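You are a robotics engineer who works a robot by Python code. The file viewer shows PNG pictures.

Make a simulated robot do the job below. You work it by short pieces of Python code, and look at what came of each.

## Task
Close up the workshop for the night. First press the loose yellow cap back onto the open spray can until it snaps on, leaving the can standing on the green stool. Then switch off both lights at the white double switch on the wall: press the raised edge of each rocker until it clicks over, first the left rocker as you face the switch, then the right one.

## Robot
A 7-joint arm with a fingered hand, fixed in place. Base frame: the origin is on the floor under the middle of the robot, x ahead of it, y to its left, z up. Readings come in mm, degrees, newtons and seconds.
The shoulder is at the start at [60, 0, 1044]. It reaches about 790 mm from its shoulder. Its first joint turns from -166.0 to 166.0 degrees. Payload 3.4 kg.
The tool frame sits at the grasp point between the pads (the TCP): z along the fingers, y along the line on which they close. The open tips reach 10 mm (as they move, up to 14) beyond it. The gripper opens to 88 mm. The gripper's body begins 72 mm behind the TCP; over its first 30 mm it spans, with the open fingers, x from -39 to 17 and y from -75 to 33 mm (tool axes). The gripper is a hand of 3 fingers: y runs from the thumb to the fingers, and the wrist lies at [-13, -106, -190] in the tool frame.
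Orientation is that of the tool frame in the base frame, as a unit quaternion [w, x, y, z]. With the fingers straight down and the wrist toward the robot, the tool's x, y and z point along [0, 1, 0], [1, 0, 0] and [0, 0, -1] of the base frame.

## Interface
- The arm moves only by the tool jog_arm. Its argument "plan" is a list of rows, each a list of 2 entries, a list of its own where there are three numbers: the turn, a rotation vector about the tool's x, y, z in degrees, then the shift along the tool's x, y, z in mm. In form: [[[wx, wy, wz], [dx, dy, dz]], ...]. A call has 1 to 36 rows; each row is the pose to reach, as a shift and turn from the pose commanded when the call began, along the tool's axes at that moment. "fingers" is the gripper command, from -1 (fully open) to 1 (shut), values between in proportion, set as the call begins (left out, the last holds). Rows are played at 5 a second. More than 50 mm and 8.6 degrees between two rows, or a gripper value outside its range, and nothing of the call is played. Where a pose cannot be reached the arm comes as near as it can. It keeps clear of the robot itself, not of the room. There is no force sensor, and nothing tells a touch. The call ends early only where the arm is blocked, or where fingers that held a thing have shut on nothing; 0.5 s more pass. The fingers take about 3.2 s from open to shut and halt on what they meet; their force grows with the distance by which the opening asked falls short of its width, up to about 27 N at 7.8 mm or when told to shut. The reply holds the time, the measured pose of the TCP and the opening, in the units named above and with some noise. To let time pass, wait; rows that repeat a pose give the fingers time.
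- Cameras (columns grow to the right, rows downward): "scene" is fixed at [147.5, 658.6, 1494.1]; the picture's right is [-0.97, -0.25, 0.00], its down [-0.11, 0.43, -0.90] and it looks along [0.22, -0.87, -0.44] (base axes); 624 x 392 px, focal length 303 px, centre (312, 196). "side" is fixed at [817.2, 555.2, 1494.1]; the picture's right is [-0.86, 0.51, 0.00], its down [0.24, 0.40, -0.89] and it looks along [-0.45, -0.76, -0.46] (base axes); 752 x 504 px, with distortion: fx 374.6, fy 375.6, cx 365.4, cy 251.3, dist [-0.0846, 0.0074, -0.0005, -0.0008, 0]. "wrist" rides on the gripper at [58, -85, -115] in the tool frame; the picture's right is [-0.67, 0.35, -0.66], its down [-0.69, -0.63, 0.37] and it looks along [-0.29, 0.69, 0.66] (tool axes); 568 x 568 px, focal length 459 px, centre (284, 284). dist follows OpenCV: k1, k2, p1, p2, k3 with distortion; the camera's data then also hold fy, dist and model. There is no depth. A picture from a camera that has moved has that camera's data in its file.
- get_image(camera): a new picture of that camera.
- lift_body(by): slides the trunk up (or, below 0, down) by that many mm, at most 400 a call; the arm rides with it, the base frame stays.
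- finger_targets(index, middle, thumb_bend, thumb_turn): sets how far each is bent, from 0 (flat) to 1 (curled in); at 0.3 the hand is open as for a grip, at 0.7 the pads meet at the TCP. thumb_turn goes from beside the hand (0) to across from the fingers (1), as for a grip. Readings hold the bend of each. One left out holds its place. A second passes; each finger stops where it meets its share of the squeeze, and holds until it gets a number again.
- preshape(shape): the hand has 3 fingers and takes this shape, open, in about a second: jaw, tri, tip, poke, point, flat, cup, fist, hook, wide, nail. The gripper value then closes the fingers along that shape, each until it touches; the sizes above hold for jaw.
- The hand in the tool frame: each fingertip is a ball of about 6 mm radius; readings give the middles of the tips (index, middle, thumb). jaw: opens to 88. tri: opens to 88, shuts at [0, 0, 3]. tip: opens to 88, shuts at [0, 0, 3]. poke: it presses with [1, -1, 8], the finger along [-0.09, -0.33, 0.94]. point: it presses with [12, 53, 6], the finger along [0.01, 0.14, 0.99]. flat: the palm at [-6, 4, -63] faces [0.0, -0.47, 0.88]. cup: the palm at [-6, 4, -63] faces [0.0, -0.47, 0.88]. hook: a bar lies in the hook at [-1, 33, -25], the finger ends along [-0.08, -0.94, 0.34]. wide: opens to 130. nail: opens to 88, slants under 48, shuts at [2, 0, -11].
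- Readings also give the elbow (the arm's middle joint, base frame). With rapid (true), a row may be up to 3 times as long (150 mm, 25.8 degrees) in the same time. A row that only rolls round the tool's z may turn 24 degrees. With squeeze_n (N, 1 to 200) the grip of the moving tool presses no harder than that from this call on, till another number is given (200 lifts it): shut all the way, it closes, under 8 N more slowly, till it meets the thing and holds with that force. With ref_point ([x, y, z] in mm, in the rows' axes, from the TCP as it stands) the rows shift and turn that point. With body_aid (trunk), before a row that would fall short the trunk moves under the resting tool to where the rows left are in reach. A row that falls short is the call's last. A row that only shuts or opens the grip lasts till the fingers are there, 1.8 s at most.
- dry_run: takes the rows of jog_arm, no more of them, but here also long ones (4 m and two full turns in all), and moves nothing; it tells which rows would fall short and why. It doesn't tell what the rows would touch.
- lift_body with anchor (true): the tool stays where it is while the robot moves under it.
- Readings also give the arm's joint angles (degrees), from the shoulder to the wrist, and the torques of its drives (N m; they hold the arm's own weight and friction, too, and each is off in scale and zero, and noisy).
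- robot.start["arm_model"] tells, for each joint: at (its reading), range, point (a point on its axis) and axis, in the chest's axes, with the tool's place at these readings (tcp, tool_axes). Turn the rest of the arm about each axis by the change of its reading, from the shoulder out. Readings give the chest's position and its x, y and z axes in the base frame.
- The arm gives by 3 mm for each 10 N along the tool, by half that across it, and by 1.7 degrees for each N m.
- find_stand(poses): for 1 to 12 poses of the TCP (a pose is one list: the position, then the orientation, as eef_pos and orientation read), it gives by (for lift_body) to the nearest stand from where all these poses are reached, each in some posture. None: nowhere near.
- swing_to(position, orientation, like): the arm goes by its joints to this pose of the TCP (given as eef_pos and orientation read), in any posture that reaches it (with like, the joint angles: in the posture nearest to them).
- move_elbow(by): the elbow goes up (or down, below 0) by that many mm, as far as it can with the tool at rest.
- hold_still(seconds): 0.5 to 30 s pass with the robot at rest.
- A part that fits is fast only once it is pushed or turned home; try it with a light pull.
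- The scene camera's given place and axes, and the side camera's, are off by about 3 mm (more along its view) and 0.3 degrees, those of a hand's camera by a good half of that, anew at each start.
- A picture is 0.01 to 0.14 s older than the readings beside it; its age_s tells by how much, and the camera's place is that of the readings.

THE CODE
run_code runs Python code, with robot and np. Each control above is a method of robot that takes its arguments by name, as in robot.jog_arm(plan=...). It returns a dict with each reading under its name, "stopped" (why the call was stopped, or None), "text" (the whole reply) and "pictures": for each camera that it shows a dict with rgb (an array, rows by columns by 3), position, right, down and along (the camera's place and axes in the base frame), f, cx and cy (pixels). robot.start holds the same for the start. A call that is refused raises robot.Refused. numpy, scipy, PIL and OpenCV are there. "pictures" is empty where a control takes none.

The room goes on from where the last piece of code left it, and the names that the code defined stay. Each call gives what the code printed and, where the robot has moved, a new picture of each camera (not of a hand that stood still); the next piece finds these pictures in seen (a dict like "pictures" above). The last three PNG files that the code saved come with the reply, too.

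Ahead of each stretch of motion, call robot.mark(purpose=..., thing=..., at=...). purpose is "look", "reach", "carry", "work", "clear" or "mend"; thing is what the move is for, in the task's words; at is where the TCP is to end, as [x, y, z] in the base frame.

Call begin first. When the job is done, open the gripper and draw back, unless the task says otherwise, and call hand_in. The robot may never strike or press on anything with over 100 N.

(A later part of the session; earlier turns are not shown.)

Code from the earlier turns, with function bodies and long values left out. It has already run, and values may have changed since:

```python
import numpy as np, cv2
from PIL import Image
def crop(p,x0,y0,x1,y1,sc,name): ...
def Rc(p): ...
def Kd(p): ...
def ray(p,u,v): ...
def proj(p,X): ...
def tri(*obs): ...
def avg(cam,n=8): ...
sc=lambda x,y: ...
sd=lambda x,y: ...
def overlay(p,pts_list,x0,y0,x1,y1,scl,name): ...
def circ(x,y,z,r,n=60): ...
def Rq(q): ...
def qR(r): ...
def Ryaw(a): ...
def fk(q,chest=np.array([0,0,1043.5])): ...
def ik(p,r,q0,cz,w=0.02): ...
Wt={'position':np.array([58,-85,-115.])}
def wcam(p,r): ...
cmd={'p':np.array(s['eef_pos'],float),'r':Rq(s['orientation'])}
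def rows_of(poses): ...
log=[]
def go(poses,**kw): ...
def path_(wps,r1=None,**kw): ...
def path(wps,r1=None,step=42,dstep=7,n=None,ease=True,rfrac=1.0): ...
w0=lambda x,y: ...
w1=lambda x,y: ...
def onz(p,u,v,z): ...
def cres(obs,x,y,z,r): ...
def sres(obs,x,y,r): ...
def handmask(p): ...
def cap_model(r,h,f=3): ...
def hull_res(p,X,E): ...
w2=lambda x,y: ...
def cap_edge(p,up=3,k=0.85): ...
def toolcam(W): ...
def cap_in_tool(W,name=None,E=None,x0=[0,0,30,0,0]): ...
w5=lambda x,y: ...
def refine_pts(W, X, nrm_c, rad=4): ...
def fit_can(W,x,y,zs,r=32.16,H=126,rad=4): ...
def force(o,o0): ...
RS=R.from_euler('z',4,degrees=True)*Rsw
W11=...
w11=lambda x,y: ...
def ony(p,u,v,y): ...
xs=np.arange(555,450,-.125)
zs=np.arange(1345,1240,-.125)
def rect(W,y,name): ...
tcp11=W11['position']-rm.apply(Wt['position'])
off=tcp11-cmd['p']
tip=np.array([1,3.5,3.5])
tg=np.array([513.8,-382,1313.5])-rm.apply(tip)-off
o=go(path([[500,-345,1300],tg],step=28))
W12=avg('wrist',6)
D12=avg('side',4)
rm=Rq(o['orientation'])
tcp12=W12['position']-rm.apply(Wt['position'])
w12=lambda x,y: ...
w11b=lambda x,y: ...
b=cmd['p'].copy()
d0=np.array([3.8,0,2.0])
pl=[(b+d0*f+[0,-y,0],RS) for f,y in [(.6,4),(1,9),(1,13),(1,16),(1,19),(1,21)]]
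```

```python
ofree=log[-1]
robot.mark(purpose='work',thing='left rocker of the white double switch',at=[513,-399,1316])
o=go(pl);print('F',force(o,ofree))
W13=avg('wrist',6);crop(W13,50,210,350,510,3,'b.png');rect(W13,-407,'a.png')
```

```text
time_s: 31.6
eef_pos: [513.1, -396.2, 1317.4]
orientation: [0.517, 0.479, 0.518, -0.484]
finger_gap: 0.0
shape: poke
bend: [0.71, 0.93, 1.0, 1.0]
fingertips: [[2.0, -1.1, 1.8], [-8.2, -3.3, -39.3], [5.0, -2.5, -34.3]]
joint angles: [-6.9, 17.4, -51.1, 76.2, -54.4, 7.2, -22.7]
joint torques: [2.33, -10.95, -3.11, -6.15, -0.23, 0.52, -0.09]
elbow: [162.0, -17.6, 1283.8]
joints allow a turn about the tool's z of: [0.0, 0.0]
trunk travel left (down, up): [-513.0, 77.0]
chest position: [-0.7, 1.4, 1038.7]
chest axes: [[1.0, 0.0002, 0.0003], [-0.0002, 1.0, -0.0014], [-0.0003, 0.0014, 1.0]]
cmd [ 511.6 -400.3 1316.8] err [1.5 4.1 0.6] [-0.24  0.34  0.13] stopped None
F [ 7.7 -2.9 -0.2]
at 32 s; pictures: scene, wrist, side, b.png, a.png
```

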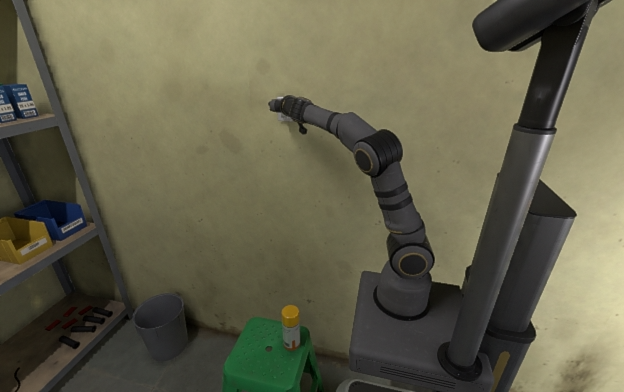

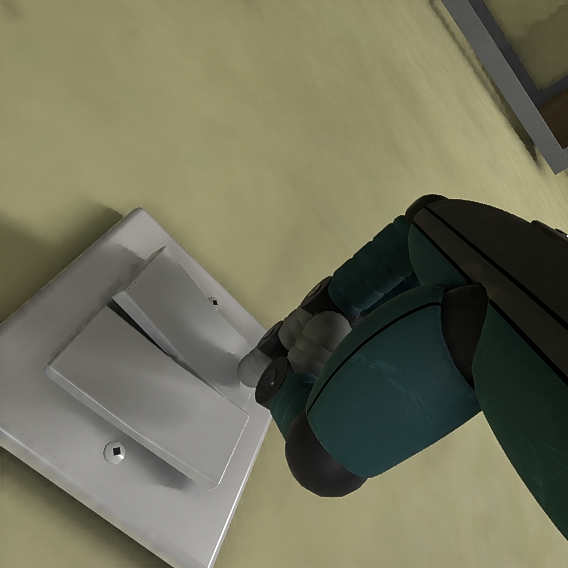

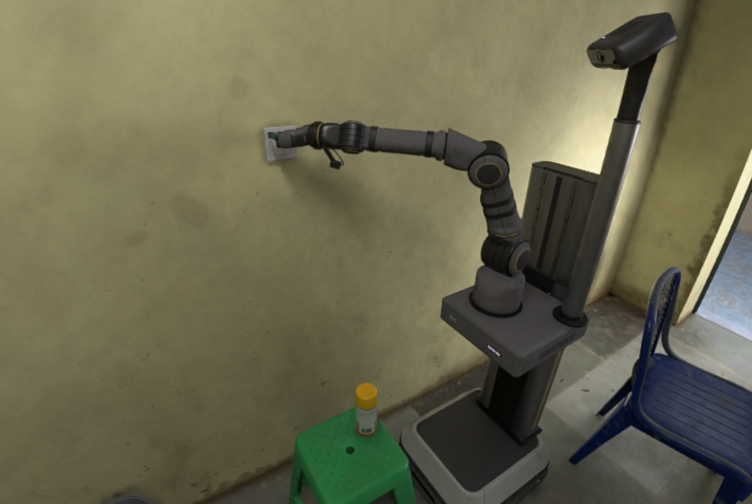

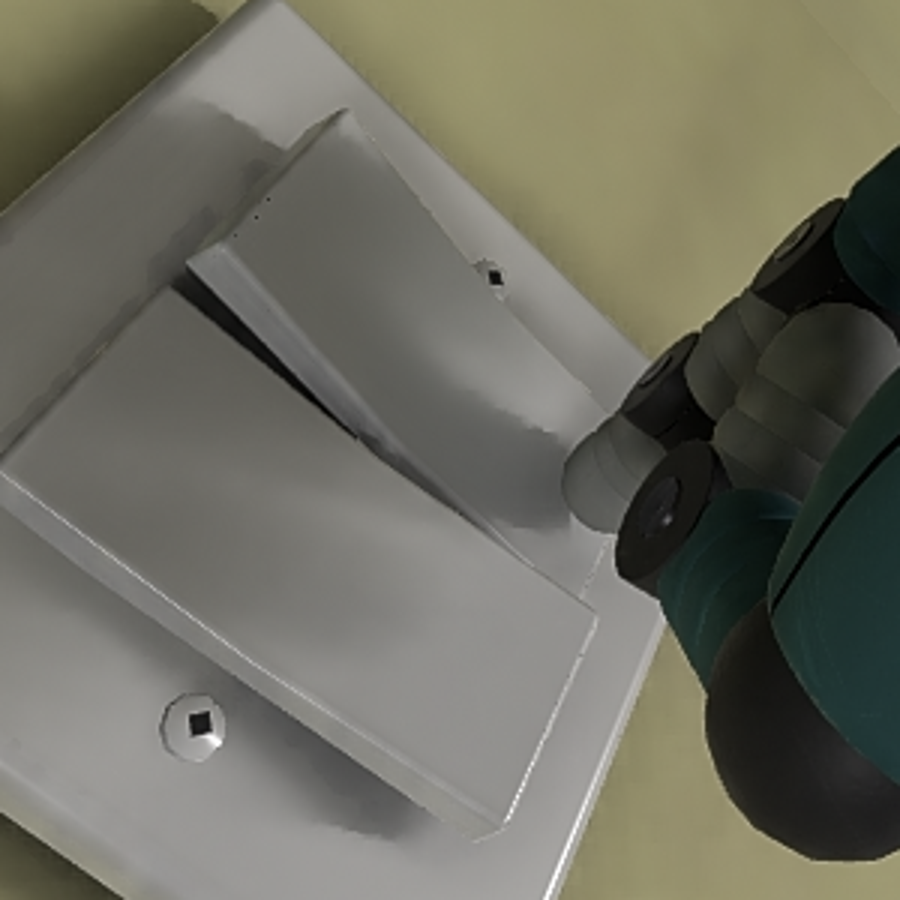

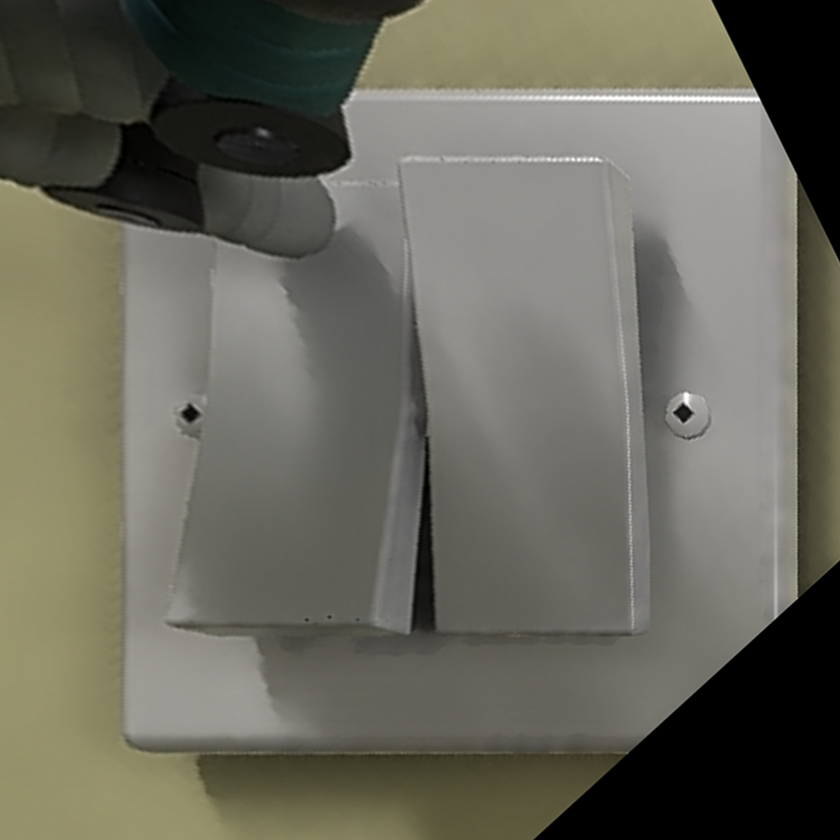

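```python
b=cmd['p'].copy()
pl=[(b+[x,y,z],RS) for x,y,z in [(0,7,0),(-1,15,0),(-8,21,0),(-18,22,0),(-25,19,-.5),(-26.3,13,-.5),(-26.3,8,-.5),(-26.3,5,-.5),(-26.3,2,-.5),(-26.3,0.3,-.5)]]
tx=robot.dry_run(plan=rows_of(pl))['text'];print(tx)
if tx.startswith('every row'):
    robot.mark(purpose='work',thing='right rocker of the white double switch',at=[487,-397,1316])
    o=go(pl)
    W14=avg('wrist',6);crop(W14,80,160,380,460,3,'b.png');rect(W14,-407,'a.png')
```

```text
every row is in reach
fingertips at the last pose, as now bent (base frame): [[485.0, -402.0, 1313.0], [480.0, -361.0, 1323.0], [482.0, -366.0, 1310.0]]
time_s: 34.2
eef_pos: [487.5, -396.9, 1316.5]
orientation: [0.517, 0.478, 0.518, -0.485]
finger_gap: 0.0
shape: poke
bend: [0.72, 0.93, 1.0, 1.0]
fingertips: [[2.0, -1.1, 1.8], [-8.2, -3.3, -39.3], [5.0, -2.5, -34.3]]
joint angles: [-18.6, 13.6, -63.8, 82.7, -63.1, 4.7, -15.2]
joint torques: [2.36, -7.71, -3.57, -5.24, -0.06, 0.8, 0.0]
elbow: [145.2, -4.9, 1291.1]
joints allow a turn about the tool's z of: [0.0, 0.0]
trunk travel left (down, up): [-513.0, 77.0]
chest position: [-0.7, 1.3, 1038.7]
chest axes: [[1.0, 0.0002, 0.0003], [-0.0002, 1.0, -0.0013], [-0.0003, 0.0013, 1.0]]
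cmd [ 485.3 -400.  1316.3] err [2.2 3.1 0.2] [-0.36  0.45  0.13] stopped None
at 34 s; pictures: scene, wrist, side, b.png, a.png
```

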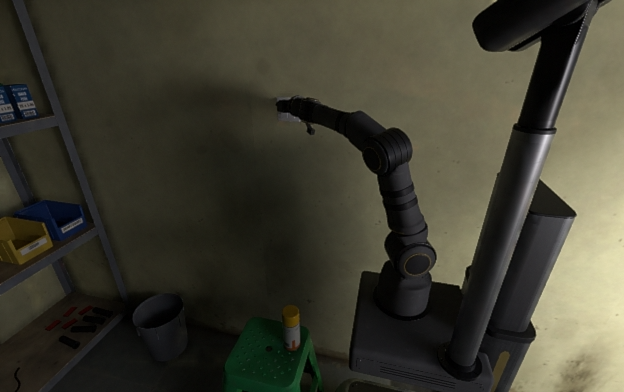

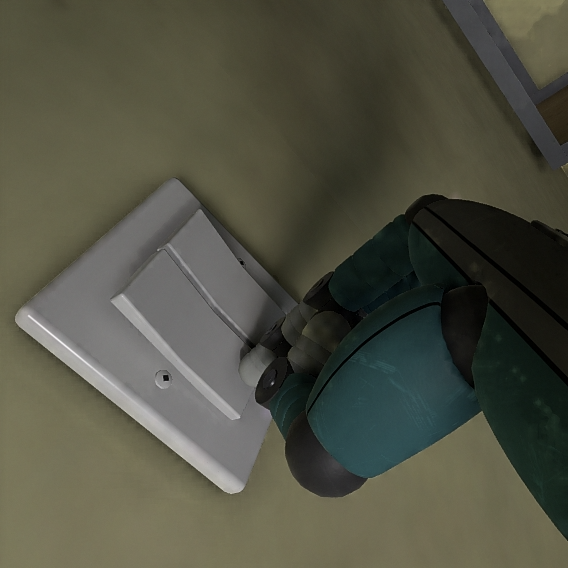

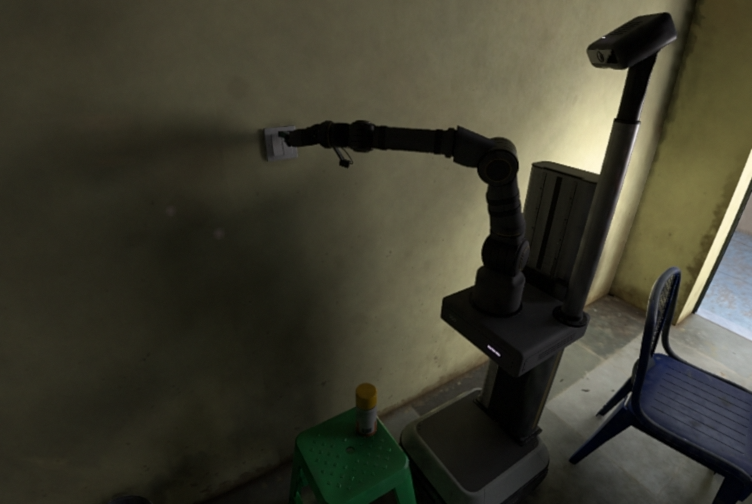

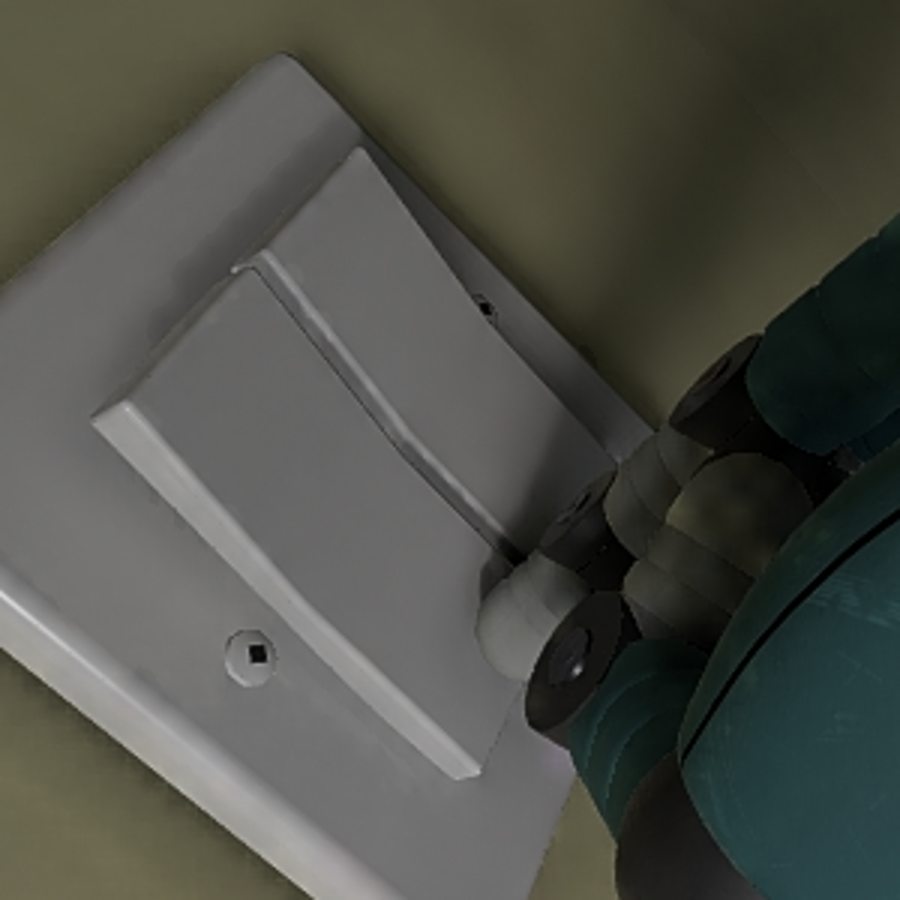

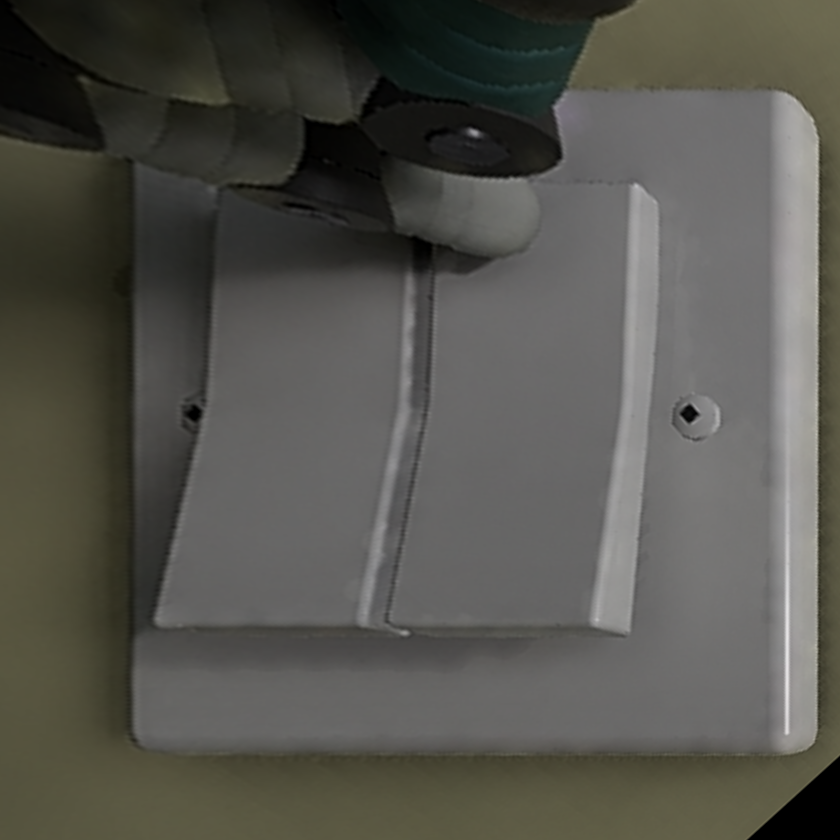

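```python
b=cmd['p'].copy()
pl=path([b+[0,40,0],b+[-10,130,-25]],step=32)
tx=robot.dry_run(plan=rows_of(pl))['text'];print(tx)
if tx.startswith('every row'):
    robot.mark(purpose='clear',thing='white double switch',at=(b+[-8,130,-25]).round().tolist())
    o=go(pl)
    if o['stopped'] is None: print(robot.preshape(shape='jaw')['text'])
    W15=avg('wrist',6);rect(W15,-407,'a.png')
    S15=avg('scene',6);S15['rgb']=np.clip(S15['rgb']*1.8,0,255);crop(S15,215,295,335,392,8,'b.png')
```

```text
every row is in reach
fingertips at the last pose, as now bent (base frame): [[475.0, -272.0, 1288.0], [470.0, -231.0, 1298.0], [472.0, -236.0, 1285.0]]
time_s: 36.6
eef_pos: [476.7, -269.2, 1290.0]
orientation: [0.517, 0.48, 0.516, -0.485]
finger_gap: 0.0
shape: poke
bend: [0.71, 0.93, 1.0, 1.0]
fingertips: [[1.7, 0.6, 3.0], [-8.2, -3.3, -39.3], [5.0, -2.5, -34.3]]
joint angles: [-79.2, 28.0, -116.0, 104.2, -70.7, 9.0, 5.4]
joint torques: [0.35, -1.65, -2.32, -5.61, -0.19, -0.02, 0.03]
elbow: [111.3, 102.5, 1277.4]
joints allow a turn about the tool's z of: [0.0, 0.0]
trunk travel left (down, up): [-513.0, 77.0]
chest position: [-1.0, 0.7, 1039.8]
chest axes: [[1.0, 0.0, 0.0004], [0.0, 1.0, -0.0006], [-0.0004, 0.0006, 1.0]]
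cmd [ 475.3 -270.  1291.3] err [ 1.4  0.8 -1.3] [-0.35  0.22 -0.1 ] stopped None
time_s: 37.5
eef_pos: [476.7, -269.2, 1289.9]
orientation: [0.517, 0.48, 0.516, -0.485]
finger_gap: 81.2
shape: jaw
bend: [0.31, 0.34, 0.33, 0.97]
fingertips: [[4.4, 47.7, 2.8], [-9.6, 46.2, 4.2], [-0.9, -46.9, 2.1]]
joint angles: [-79.2, 28.0, -116.0, 104.2, -70.7, 9.0, 5.4]
joint torques: [0.03, -2.1, -2.51, -5.8, -0.14, 0.09, 0.01]
elbow: [111.3, 102.5, 1277.4]
trunk travel left (down, up): [-513.0, 77.0]
chest position: [-1.0, 0.7, 1039.8]
chest axes: [[1.0, 0.0, 0.0004], [0.0, 1.0, -0.0006], [-0.0004, 0.0006, 1.0]]
at 37 s; pictures: scene, wrist, side, a.png, b.png
```

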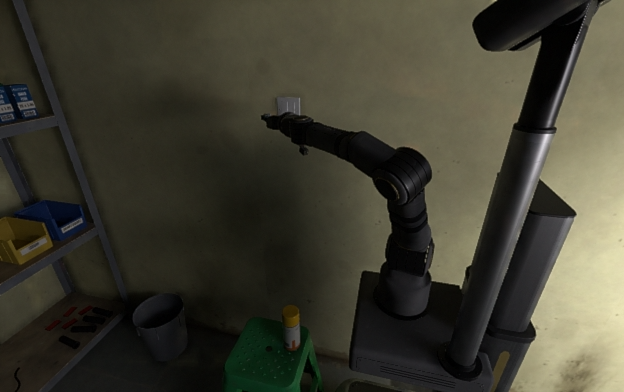

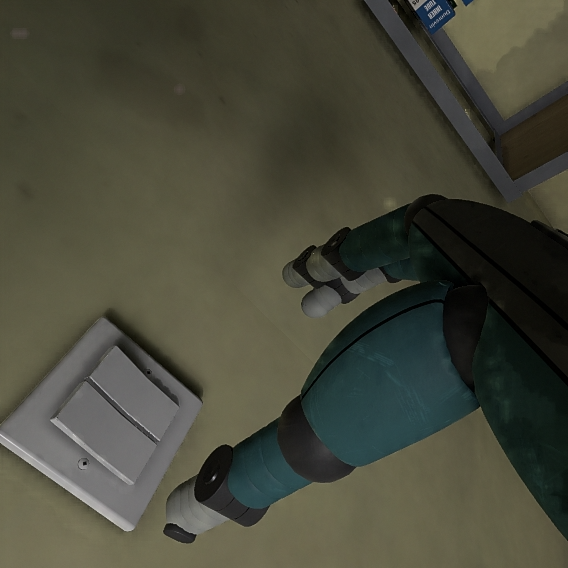

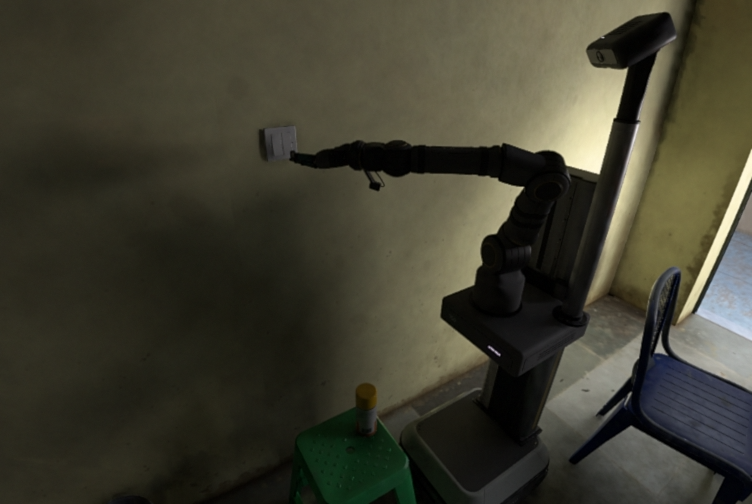

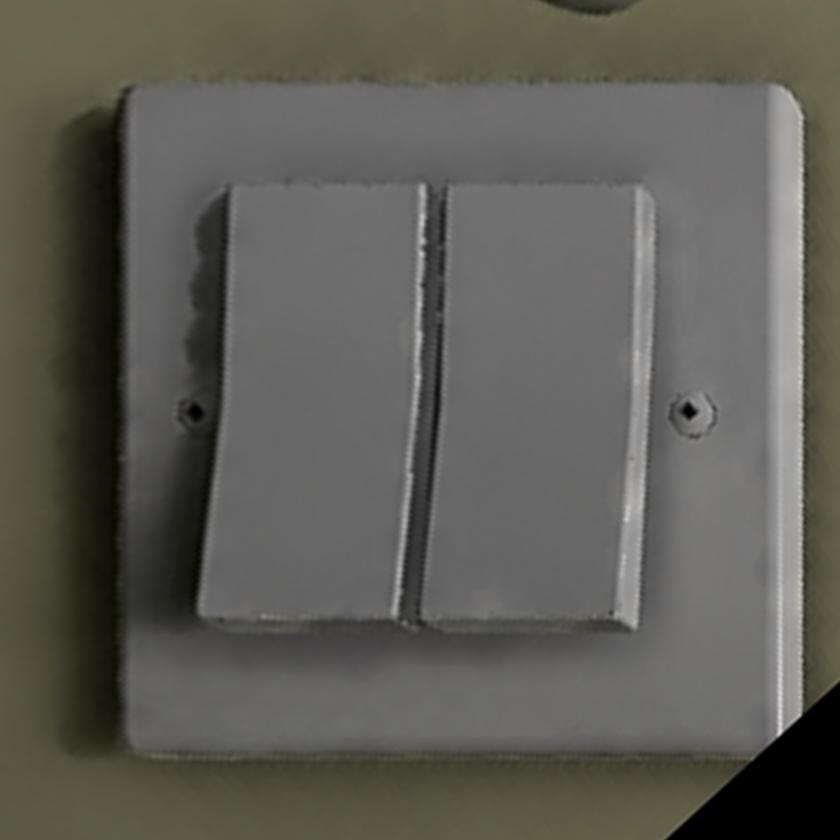

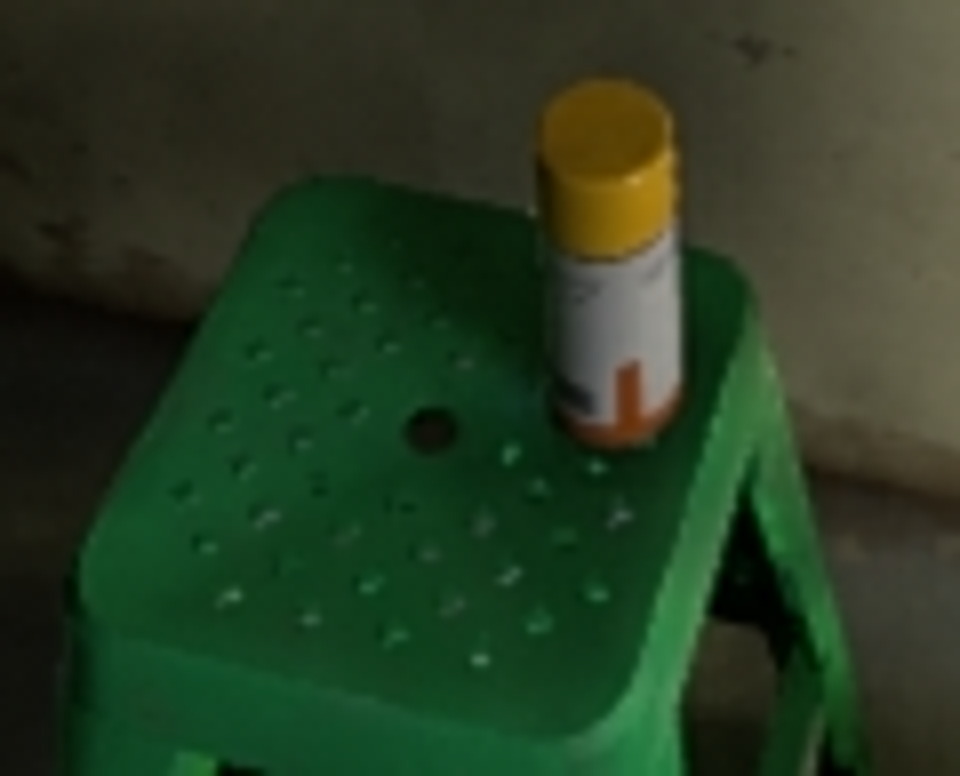

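Request:
hand_in()

```text
Handed in.
```

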